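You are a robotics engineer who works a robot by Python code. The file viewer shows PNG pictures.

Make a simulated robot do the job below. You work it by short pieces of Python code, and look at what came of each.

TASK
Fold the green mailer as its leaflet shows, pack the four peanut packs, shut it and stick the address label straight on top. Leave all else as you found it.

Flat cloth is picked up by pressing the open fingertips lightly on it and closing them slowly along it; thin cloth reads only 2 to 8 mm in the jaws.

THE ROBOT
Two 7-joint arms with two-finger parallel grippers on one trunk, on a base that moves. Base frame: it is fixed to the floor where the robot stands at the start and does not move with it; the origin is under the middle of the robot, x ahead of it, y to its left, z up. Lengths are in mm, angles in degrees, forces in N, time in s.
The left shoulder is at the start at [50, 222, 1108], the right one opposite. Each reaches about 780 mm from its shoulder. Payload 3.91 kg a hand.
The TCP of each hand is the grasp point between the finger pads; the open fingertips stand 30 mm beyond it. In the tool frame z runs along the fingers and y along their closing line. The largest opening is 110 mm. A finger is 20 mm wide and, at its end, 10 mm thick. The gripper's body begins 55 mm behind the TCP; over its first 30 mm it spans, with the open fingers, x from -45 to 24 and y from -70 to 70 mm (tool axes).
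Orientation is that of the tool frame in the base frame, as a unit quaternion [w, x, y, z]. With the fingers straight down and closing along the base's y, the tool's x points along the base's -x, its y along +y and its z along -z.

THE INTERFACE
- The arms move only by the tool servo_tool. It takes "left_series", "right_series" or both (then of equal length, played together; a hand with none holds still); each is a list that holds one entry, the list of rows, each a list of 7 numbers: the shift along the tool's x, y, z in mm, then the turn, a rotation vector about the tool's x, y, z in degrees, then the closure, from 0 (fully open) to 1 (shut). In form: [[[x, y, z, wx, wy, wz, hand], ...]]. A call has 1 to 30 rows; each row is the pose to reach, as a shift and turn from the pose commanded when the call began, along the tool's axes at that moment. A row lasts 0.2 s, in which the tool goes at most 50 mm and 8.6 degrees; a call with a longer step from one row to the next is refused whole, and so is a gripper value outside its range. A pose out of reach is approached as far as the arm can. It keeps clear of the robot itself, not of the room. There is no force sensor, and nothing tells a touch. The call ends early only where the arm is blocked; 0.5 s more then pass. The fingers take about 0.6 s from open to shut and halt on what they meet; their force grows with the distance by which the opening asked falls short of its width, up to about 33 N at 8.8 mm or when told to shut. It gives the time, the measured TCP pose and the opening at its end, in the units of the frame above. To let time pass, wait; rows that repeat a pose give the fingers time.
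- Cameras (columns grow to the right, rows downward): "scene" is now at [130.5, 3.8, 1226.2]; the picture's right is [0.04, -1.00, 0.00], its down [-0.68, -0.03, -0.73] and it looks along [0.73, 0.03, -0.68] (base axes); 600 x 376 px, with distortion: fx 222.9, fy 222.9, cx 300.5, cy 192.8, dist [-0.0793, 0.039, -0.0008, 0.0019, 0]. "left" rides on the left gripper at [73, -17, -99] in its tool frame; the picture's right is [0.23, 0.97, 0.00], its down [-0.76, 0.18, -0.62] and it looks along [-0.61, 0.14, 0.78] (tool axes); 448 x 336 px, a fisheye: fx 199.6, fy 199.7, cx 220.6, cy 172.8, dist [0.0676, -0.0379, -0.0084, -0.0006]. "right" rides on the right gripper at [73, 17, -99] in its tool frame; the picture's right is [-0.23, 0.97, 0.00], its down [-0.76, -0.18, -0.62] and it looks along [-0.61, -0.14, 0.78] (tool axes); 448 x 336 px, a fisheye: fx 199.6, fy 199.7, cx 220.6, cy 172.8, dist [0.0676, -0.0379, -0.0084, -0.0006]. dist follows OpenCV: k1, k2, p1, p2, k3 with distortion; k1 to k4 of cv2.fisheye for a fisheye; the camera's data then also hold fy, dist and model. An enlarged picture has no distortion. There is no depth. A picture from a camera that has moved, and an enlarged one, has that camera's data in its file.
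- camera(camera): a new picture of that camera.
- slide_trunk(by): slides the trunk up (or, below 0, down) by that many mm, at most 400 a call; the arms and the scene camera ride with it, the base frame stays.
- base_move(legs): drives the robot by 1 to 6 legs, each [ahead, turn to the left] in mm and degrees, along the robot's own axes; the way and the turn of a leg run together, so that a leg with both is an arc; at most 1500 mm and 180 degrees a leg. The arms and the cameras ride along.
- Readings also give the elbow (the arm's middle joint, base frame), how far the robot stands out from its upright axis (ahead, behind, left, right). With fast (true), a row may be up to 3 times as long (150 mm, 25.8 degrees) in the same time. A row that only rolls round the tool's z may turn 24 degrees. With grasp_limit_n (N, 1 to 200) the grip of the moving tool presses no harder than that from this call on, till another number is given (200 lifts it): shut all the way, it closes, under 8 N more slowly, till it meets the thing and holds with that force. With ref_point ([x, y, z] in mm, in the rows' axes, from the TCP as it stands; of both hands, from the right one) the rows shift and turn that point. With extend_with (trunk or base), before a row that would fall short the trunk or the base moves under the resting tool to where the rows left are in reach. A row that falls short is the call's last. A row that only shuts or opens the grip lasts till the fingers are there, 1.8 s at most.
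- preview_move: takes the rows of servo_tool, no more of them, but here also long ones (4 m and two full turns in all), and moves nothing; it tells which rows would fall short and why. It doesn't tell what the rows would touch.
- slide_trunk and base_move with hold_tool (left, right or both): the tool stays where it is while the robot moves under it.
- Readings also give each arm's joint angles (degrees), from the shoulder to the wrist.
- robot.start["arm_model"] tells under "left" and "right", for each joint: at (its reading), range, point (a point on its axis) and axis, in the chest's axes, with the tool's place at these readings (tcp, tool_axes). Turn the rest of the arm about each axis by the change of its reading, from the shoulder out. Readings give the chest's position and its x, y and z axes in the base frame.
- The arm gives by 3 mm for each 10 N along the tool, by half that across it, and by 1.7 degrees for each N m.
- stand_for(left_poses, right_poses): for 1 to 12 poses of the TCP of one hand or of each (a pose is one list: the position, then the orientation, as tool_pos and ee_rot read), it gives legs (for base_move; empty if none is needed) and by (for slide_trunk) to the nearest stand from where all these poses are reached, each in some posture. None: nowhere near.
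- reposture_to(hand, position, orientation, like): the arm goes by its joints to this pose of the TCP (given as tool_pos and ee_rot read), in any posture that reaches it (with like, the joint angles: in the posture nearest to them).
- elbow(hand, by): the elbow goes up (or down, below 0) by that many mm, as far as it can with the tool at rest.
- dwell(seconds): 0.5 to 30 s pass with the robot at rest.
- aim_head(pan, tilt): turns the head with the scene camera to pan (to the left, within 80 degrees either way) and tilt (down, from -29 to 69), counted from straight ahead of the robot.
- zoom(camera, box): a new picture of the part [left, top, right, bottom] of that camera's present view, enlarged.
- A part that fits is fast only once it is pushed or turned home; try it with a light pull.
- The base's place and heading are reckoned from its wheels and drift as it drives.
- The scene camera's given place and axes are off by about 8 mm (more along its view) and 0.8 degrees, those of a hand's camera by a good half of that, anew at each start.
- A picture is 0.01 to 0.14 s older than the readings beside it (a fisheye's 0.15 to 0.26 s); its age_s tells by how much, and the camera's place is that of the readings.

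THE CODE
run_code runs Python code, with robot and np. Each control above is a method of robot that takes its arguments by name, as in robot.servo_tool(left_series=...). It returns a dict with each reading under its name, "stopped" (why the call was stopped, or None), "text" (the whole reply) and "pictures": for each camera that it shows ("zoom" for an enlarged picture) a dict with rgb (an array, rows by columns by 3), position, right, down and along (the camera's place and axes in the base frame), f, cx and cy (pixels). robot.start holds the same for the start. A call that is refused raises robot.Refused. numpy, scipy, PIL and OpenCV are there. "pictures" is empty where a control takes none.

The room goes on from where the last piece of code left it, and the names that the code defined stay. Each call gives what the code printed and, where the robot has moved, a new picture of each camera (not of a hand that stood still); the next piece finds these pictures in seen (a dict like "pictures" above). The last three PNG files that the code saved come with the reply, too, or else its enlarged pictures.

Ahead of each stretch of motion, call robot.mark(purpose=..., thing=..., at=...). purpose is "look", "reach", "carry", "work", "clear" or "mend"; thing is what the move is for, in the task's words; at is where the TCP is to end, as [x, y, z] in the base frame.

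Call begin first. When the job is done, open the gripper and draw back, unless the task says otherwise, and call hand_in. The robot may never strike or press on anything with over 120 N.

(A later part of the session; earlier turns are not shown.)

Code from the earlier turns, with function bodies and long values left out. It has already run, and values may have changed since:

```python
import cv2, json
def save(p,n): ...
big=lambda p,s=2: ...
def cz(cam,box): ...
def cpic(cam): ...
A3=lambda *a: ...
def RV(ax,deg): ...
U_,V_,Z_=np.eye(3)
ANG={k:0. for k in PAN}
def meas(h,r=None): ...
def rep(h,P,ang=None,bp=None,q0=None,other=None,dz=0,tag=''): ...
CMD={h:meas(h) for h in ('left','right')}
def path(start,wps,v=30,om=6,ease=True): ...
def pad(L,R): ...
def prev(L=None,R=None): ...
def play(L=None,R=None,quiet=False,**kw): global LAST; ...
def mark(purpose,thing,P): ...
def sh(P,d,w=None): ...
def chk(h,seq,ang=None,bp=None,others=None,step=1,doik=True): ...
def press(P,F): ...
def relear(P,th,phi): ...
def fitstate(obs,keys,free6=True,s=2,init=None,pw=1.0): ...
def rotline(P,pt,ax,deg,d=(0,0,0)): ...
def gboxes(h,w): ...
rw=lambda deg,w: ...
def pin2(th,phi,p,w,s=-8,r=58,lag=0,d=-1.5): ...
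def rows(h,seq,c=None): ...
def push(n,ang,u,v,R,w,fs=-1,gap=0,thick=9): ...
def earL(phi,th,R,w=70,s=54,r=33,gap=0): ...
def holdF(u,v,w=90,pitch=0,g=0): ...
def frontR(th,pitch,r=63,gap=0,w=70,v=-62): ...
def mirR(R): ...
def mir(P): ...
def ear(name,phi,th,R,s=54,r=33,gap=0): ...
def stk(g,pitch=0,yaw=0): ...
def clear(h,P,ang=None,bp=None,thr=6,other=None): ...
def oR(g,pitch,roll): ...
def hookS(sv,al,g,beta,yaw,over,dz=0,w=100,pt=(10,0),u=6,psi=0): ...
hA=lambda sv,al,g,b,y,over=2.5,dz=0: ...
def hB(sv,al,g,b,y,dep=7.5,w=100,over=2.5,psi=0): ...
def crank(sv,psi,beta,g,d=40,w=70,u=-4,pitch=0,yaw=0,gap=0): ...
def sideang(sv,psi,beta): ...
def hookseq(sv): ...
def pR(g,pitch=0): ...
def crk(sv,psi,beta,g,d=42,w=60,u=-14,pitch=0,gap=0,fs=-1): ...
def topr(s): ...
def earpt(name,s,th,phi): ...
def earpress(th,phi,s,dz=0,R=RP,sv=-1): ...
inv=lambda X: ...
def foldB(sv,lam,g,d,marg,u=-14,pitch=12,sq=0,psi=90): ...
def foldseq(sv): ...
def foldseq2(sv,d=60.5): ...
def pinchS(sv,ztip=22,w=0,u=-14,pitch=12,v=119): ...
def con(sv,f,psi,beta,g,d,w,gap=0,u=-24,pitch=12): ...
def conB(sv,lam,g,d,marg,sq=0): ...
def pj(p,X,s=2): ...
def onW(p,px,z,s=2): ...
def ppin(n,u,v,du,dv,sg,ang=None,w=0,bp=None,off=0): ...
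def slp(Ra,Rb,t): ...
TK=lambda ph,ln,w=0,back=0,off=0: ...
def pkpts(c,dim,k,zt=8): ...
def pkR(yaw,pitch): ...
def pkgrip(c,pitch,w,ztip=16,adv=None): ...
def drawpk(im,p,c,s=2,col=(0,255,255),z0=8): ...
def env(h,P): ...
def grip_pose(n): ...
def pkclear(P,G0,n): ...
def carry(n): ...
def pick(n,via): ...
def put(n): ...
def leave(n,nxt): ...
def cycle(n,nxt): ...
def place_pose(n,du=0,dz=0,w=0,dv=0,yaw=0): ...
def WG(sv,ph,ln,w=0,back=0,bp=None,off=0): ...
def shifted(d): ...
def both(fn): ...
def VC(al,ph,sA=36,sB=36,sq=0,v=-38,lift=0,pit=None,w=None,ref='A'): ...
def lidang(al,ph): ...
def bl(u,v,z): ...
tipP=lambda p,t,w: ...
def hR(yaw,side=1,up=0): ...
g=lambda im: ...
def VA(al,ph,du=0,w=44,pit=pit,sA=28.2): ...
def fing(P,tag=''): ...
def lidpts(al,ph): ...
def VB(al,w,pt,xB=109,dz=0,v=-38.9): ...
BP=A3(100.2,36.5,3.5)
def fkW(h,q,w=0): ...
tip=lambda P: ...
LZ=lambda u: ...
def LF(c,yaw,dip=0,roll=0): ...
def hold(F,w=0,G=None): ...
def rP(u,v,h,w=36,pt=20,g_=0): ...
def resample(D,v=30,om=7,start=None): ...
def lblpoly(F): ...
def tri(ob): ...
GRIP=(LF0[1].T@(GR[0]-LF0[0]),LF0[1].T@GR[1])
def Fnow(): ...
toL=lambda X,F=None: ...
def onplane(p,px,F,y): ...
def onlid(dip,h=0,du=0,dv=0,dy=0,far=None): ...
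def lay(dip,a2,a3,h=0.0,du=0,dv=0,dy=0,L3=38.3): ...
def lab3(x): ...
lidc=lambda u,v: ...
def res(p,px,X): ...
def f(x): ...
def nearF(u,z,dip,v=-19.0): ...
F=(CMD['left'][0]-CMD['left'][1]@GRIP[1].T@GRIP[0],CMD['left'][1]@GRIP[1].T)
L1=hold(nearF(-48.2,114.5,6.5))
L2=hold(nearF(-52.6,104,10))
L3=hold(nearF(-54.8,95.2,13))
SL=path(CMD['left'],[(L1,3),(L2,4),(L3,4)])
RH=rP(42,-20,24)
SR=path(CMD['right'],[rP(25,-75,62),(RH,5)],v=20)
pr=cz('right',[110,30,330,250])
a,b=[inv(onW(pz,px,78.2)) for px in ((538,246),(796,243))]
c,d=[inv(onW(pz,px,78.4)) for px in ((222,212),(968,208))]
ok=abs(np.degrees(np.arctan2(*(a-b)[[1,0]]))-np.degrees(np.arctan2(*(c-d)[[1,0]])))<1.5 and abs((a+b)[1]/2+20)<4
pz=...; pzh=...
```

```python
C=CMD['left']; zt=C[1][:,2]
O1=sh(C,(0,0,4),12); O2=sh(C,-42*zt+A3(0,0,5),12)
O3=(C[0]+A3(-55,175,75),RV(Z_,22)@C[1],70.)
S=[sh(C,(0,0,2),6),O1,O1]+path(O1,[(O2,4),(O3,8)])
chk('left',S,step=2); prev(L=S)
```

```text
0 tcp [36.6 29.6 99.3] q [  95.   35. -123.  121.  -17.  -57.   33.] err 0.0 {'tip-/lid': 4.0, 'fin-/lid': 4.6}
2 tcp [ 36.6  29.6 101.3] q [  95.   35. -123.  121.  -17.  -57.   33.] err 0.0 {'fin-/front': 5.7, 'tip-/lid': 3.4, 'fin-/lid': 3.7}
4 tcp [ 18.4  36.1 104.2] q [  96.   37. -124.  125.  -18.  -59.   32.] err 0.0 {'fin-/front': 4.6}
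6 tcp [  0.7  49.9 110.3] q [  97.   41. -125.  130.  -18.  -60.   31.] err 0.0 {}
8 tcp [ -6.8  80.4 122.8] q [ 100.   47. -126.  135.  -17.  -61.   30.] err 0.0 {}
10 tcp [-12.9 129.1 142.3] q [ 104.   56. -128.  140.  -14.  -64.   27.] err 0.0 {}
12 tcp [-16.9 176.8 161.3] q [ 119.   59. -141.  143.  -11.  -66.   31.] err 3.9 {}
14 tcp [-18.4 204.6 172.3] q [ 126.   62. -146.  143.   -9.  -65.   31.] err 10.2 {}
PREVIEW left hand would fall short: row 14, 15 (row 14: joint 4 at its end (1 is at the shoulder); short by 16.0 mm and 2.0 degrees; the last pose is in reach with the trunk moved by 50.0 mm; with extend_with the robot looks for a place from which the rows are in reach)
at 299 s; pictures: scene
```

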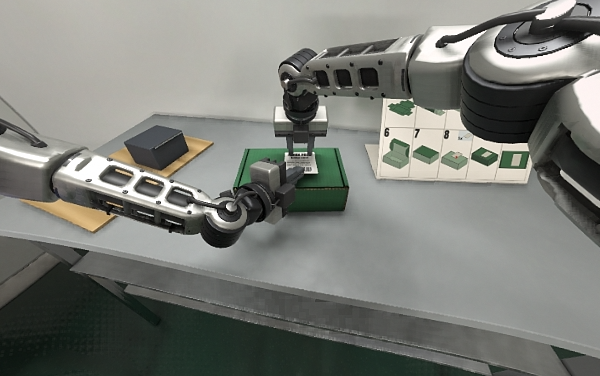

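```python
O1=sh(C,(0,0,4.5),11); O2=sh(C,-42*zt+A3(0,0,7),11)
O25=(C[0]+A3(-36,60,50),RV(Z_,6)@C[1],35.)
O3=(C[0]+A3(20,215,125),RV(Z_,25)@C[1],100.)
S=[sh(C,(0,0,2),6),O1,O1]+path(O1,[(O2,4),(O25,3),(O3,6)])
chk('left',S,step=1,others=[meas('right')])
L,_=pad(S,None); t=robot.preview_move(left_series=[rows('left',S)])['text']; print(t)
if 'every row' in t and all(min([9]+list(clear('left',P).values()))>2 for P in S):
    mark('clear','address label',O3); play(L=S)
    pz=cz('scene',[225,125,360,210]); save(g(big(pz,2)),'o1.png')
```

```text
0 tcp [36.6 29.6 99.3] q [  95.   35. -123.  121.  -17.  -57.   33.] err 0.0 {'tip-/lid': 4.0, 'fin-/lid': 4.6}
1 tcp [ 36.6  29.6 101.8] q [  96.   35. -123.  121.  -17.  -57.   33.] err 0.0 {'tip-/lid': 4.2, 'fin-/lid': 4.7}
2 tcp [ 36.6  29.6 101.8] q [  96.   35. -123.  121.  -17.  -57.   33.] err 0.0 {'tip-/lid': 4.2, 'fin-/lid': 4.7}
3 tcp [ 27.8  31.5 102.6] q [  96.   36. -123.  123.  -17.  -58.   33.] err 0.0 {'fin-/front': 5.5, 'tip-/lid': 4.9, 'fin-/lid': 5.9}
4 tcp [ 15.9  36.1 104.8] q [  96.   37. -124.  126.  -17.  -60.   32.] err 0.0 {'fin-/front': 5.2}
5 tcp [  5.3  42.6 108.2] q [  96.   39. -124.  129.  -18.  -61.   31.] err 0.0 {}
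6 tcp [  0.7  49.9 112.3] q [  97.   41. -125.  130.  -18.  -60.   31.] err 0.0 {}
7 tcp [  0.6  59.8 120.7] q [  99.   43. -125.  132.  -17.  -60.   30.] err 0.0 {}
8 tcp [  0.6  73.5 133.9] q [ 101.   45. -125.  134.  -14.  -61.   29.] err 0.0 {}
9 tcp [  0.6  89.6 147.3] q [ 104.   48. -125.  136.  -11.  -62.   28.] err 0.0 {}
10 tcp [  4.3 111.9 160.8] q [ 107.   52. -125.  137.   -8.  -62.   26.] err 0.0 {}
11 tcp [ 13.7 141.8 176.3] q [ 111.   57. -126.  137.   -4.  -60.   24.] err 0.0 {}
12 tcp [ 26.2 174.7 191.9] q [ 115.   61. -126.  136.    0.  -57.   21.] err 0.0 {}
13 tcp [ 39.3 205.9 205.9] q [ 118.   65. -126.  134.    4.  -55.   18.] err 0.0 {}
14 tcp [ 50.3 230.7 216.6] q [ 121.   67. -127.  132.    8.  -53.   15.] err 0.0 {}
15 tcp [ 56.6 244.6 222.3] q [ 122.   68. -127.  130.    9.  -52.   14.] err 0.0 {}
every row is in reach
left tcp [ 55.9 242.7 222.5] err [-0.7 -1.9  0.2] rot [-0.1 -0.   0.1] w 100.1/100.0 q [ 118.   69. -123.  130.    9.  -53.   13.]
right tcp [142.4  18.1 109.6] err [-0.6 -0.5  4.2] rot [ 0.  -0.2  0. ] w 35.7/36.0 q [ 106.   -6. -120.   50.  -72.   64.   49.]
chest [-461.5   -6.2  263.1] t 303.1
at 303 s; pictures: scene, left, o1.png
```

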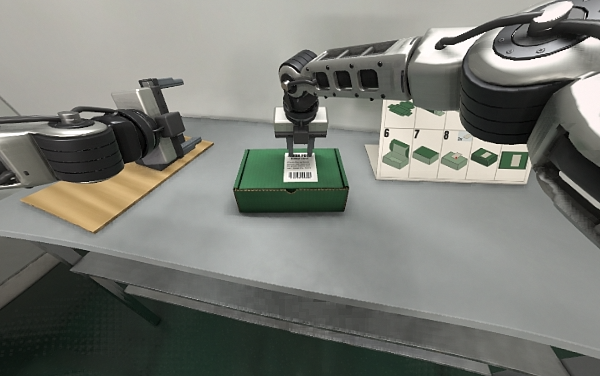

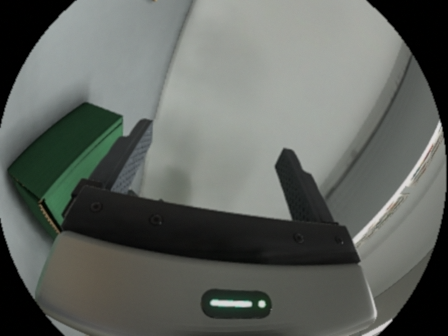

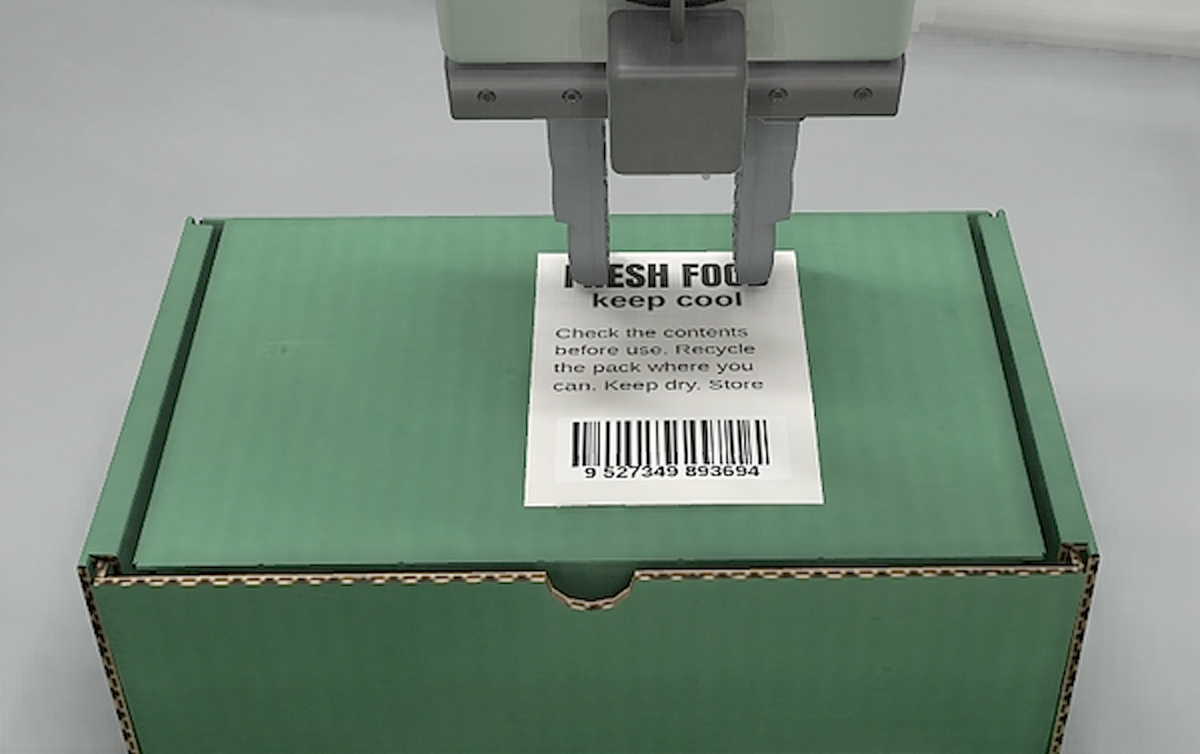

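```python
obs=[(pz,(95,580),'front',-153.6,119.5,-1.5),(pz,(1080,570),'front',-153.6,-119.5,-1.5),
(pz,(135,564),'lid',307.3,112.3,-1.5),(pz,(1043,556),'lid',307.3,-112.3,-1.5),(pz,(223,219),'lid',154,112.3,-1.5),(pz,(967,214),'lid',154,-112.3,-1.5)]
x=fitstate(obs,['lid'],free6=False); ANG['lid']=float(x[6]); BP=x[:3].copy()
print([round(LZ(u),1) for u in (42,14,-13,-42)], inv(meas('right')[0]+meas('right')[1]@A3(-10,0,30)))
S=[]; cur=CMD['right']; up=42
for u in (14,-13,-42):
    P=press(rP(u,-20.5,-0.8),10)
    S+=path(cur,[(rP(up-3,-20.5,7),2),(rP(u+2,-20.5,7),2),(P,2)])+[P]; cur=P; up=u
mark('work','address label',cur); play(R=S)
pz=cz('scene',[225,125,360,210]); save(g(big(pz,2)),'o1.png')
```

```text
bp [99.9 36.6  3.4] z,roll,pitch [-0.  0.  0.] {'lid': 92.1} res [0.5 0.5 0.8 0.6 0.6 0.6]
[np.float64(77.2), np.float64(76.3), np.float64(75.4), np.float64(74.5)] [ 42.3 -21.   78. ]
left tcp [ 55.9 242.9 222.7] err [-0.7 -1.7  0.4] rot [-0.1 -0.   0.1] w 100.1/100.0 q [ 116.   70. -120.  130.    9.  -53.   12.]
right tcp [ 59.8  11.9 105.9] err [ 1.  -1.7  3.4] rot [ 0.1 -0.4  0.1] w 35.7/36.0 q [ 117.    2. -123.   81.  -76.   57.   70.]
chest [-460.6   -5.9  264.5] t 307.6
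at 308 s; pictures: scene, right, o1.png
```

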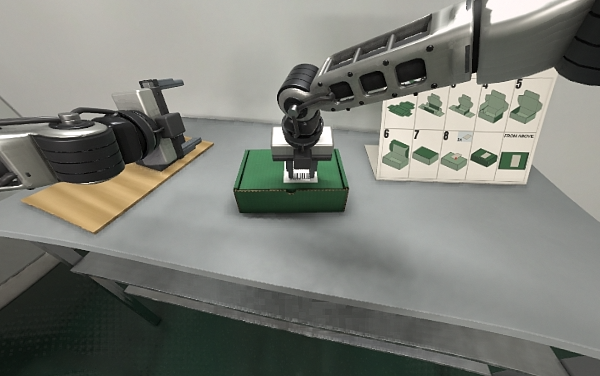

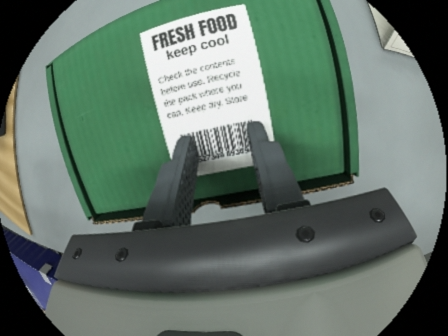

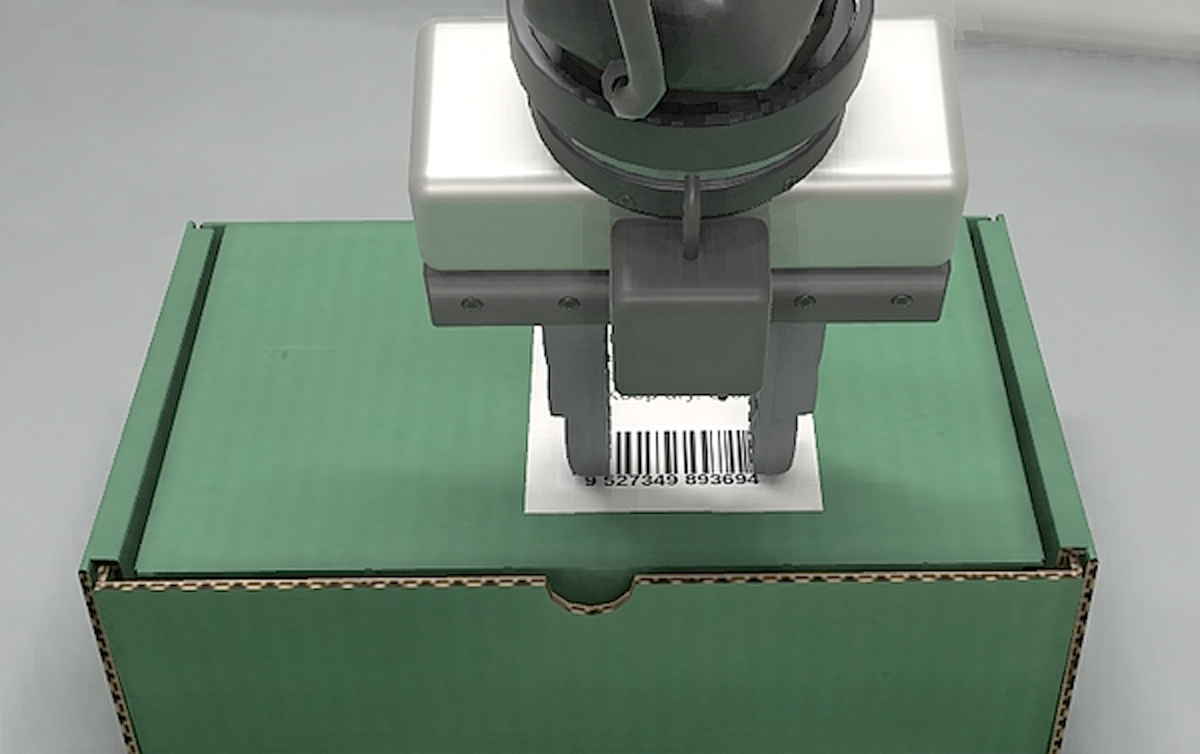

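```python
RE=rP(-70,-190,140,w=100)
S=path(CMD['right'],[(rP(-45,-24,25),2),RE],v=34)
t=robot.preview_move(right_series=[rows('right',S)])['text']; print(t,[clear('right',P,other=meas('left')) for P in S[1:]])
if 'every row' in t:
    mark('clear','address label',RE); play(R=S)
    pz=cz('scene',[225,135,360,220]); save(g(big(pz,2)),'o1.png')
    pr=cz('right',[20,20,240,240]); save(g(big(pr,2)),'o2.png')
```

```text
every row is in reach [{}, {}, {}, {}, {}, {}, {}]
left tcp [ 56.9 244.2 221.1] err [ 0.3 -0.4 -1.2] rot [-0.2  0.1  0.1] w 100.1/100.0 q [ 116.   70. -120.  130.    9.  -53.   11.]
right tcp [  40.2 -157.6  245.6] err [-0.3 -0.3  0.4] rot [ 0.2  0.1 -0.2] w 99.8/100.0 q [ 135.   32. -121.   95.  -69.   71.   50.]
chest [-461.4   -5.7  263.7] t 309.7
at 310 s; pictures: scene, right, o1.png, o2.png
```

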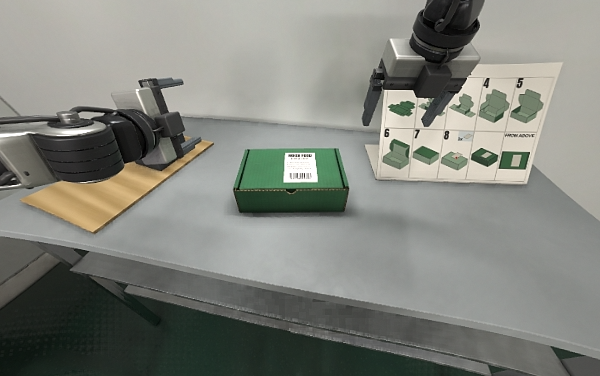

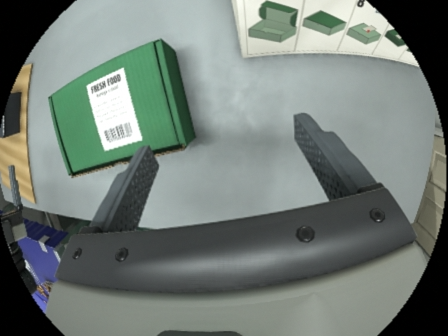

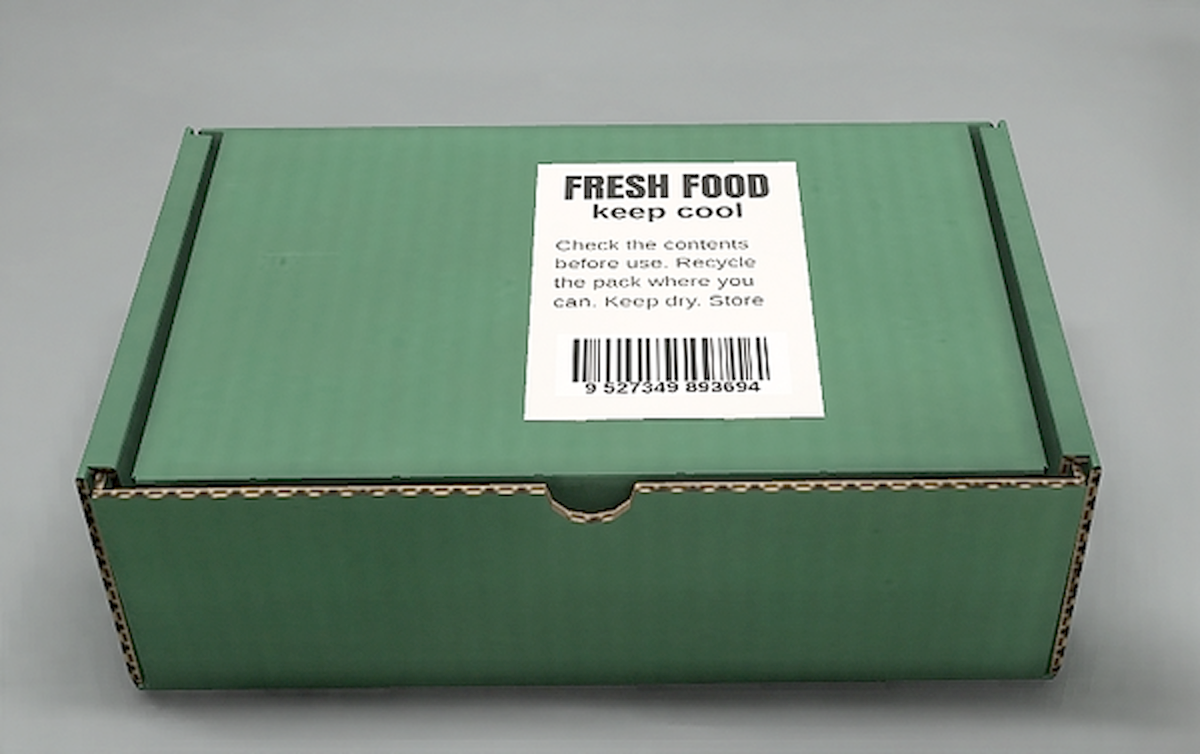

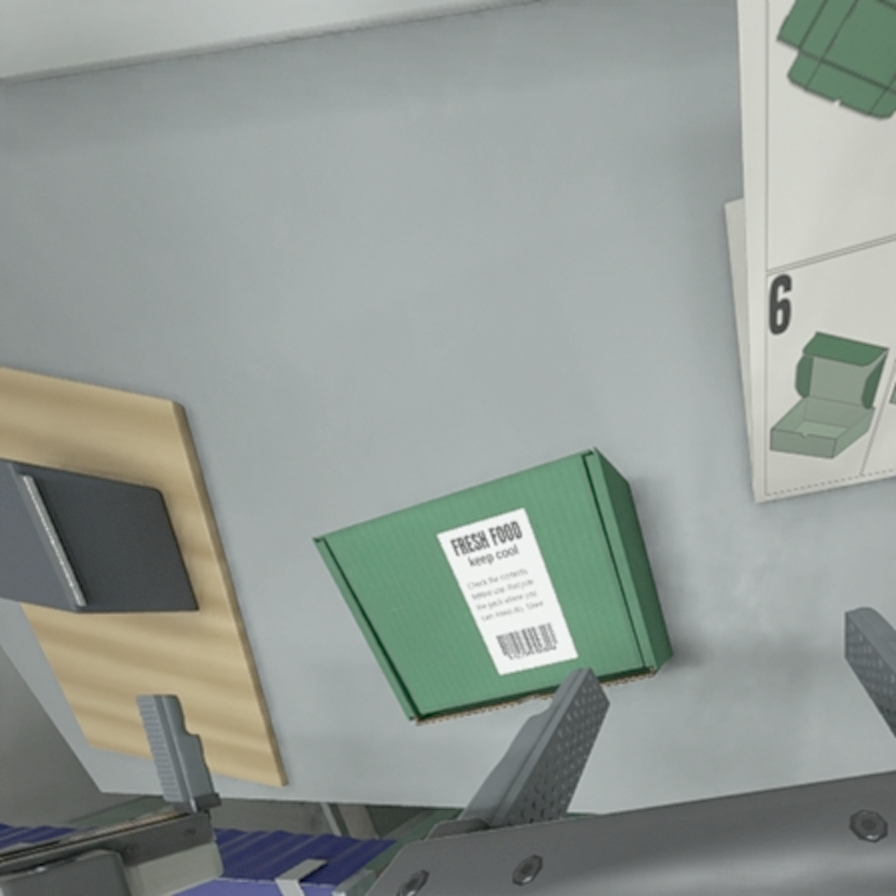

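```python
src=np.float32([(222,129),(967,125),(1044,468),(133,477)]); dst=np.float32([(78.9,112.3),(78.9,-112.3),(-74.4,-112.3),(-74.4,112.3)])
H=cv2.getPerspectiveTransform(src,dst)
q=cv2.perspectiveTransform(np.float32([[(538,164),(795,162),(824,417),(524,420)]]),H)[0]
print(q,'centre',q.mean(0))
d=(q[0]+q[1]-q[2]-q[3])/2; print('long axis off by',np.degrees(np.arctan2(d[1],d[0])),'length',np.linalg.norm(d))
obs=[(pz,(95,492),'front',-153.6,119.5,-1.5),(pz,(1080,482),'front',-153.6,-119.5,-1.5),(pz,(133,477),'lid',307.3,112.3,-1.5),(pz,(1044,468),'lid',307.3,-112.3,-1.5),(pz,(222,129),'lid',154,112.3,-1.5),(pz,(967,125),'lid',154,-112.3,-1.5)]
x=fitstate(obs,['lid'],free6=False)
p0=robot.start['pictures']['scene']; p1=cpic('scene')
save(np.vstack([big(p0,1.6),big(p1,1.6)]),'o1.png')
```

```text
[[ 59.5  17. ]
 [ 59.7 -58.8]
 [-54.5 -59. ]
 [-54.6  17.2]] centre [  2.5 -20.9]
long axis off by -0.010250716 length 114.12083
bp [99.9 36.8  3.5] z,roll,pitch [-0.  0.  0.] {'lid': 92.1} res [0.9 0.8 0.6 0.6 0.5 0.9]
at 310 s; pictures: o1.png
```

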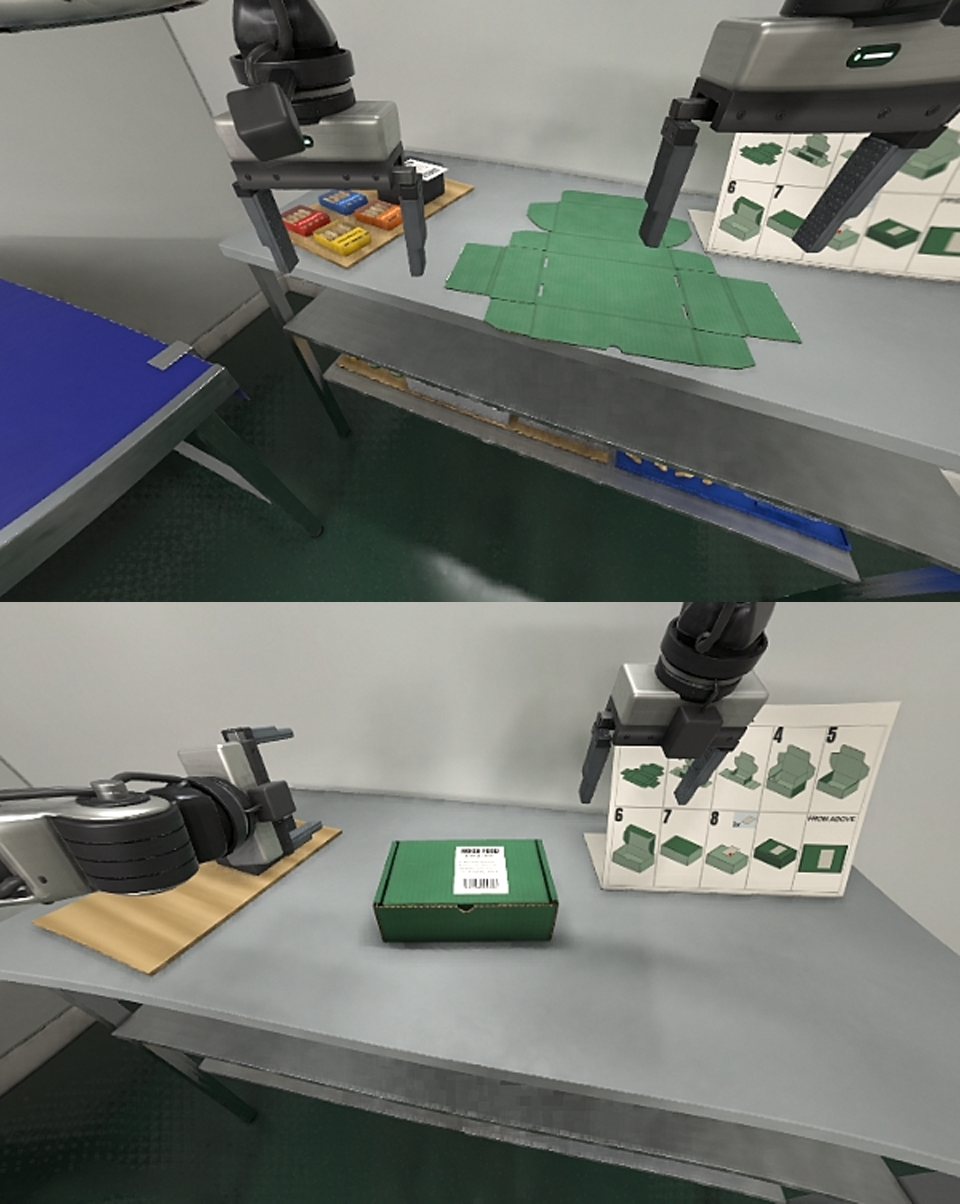

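Request:
hand_in()

```text
Handed in.
```

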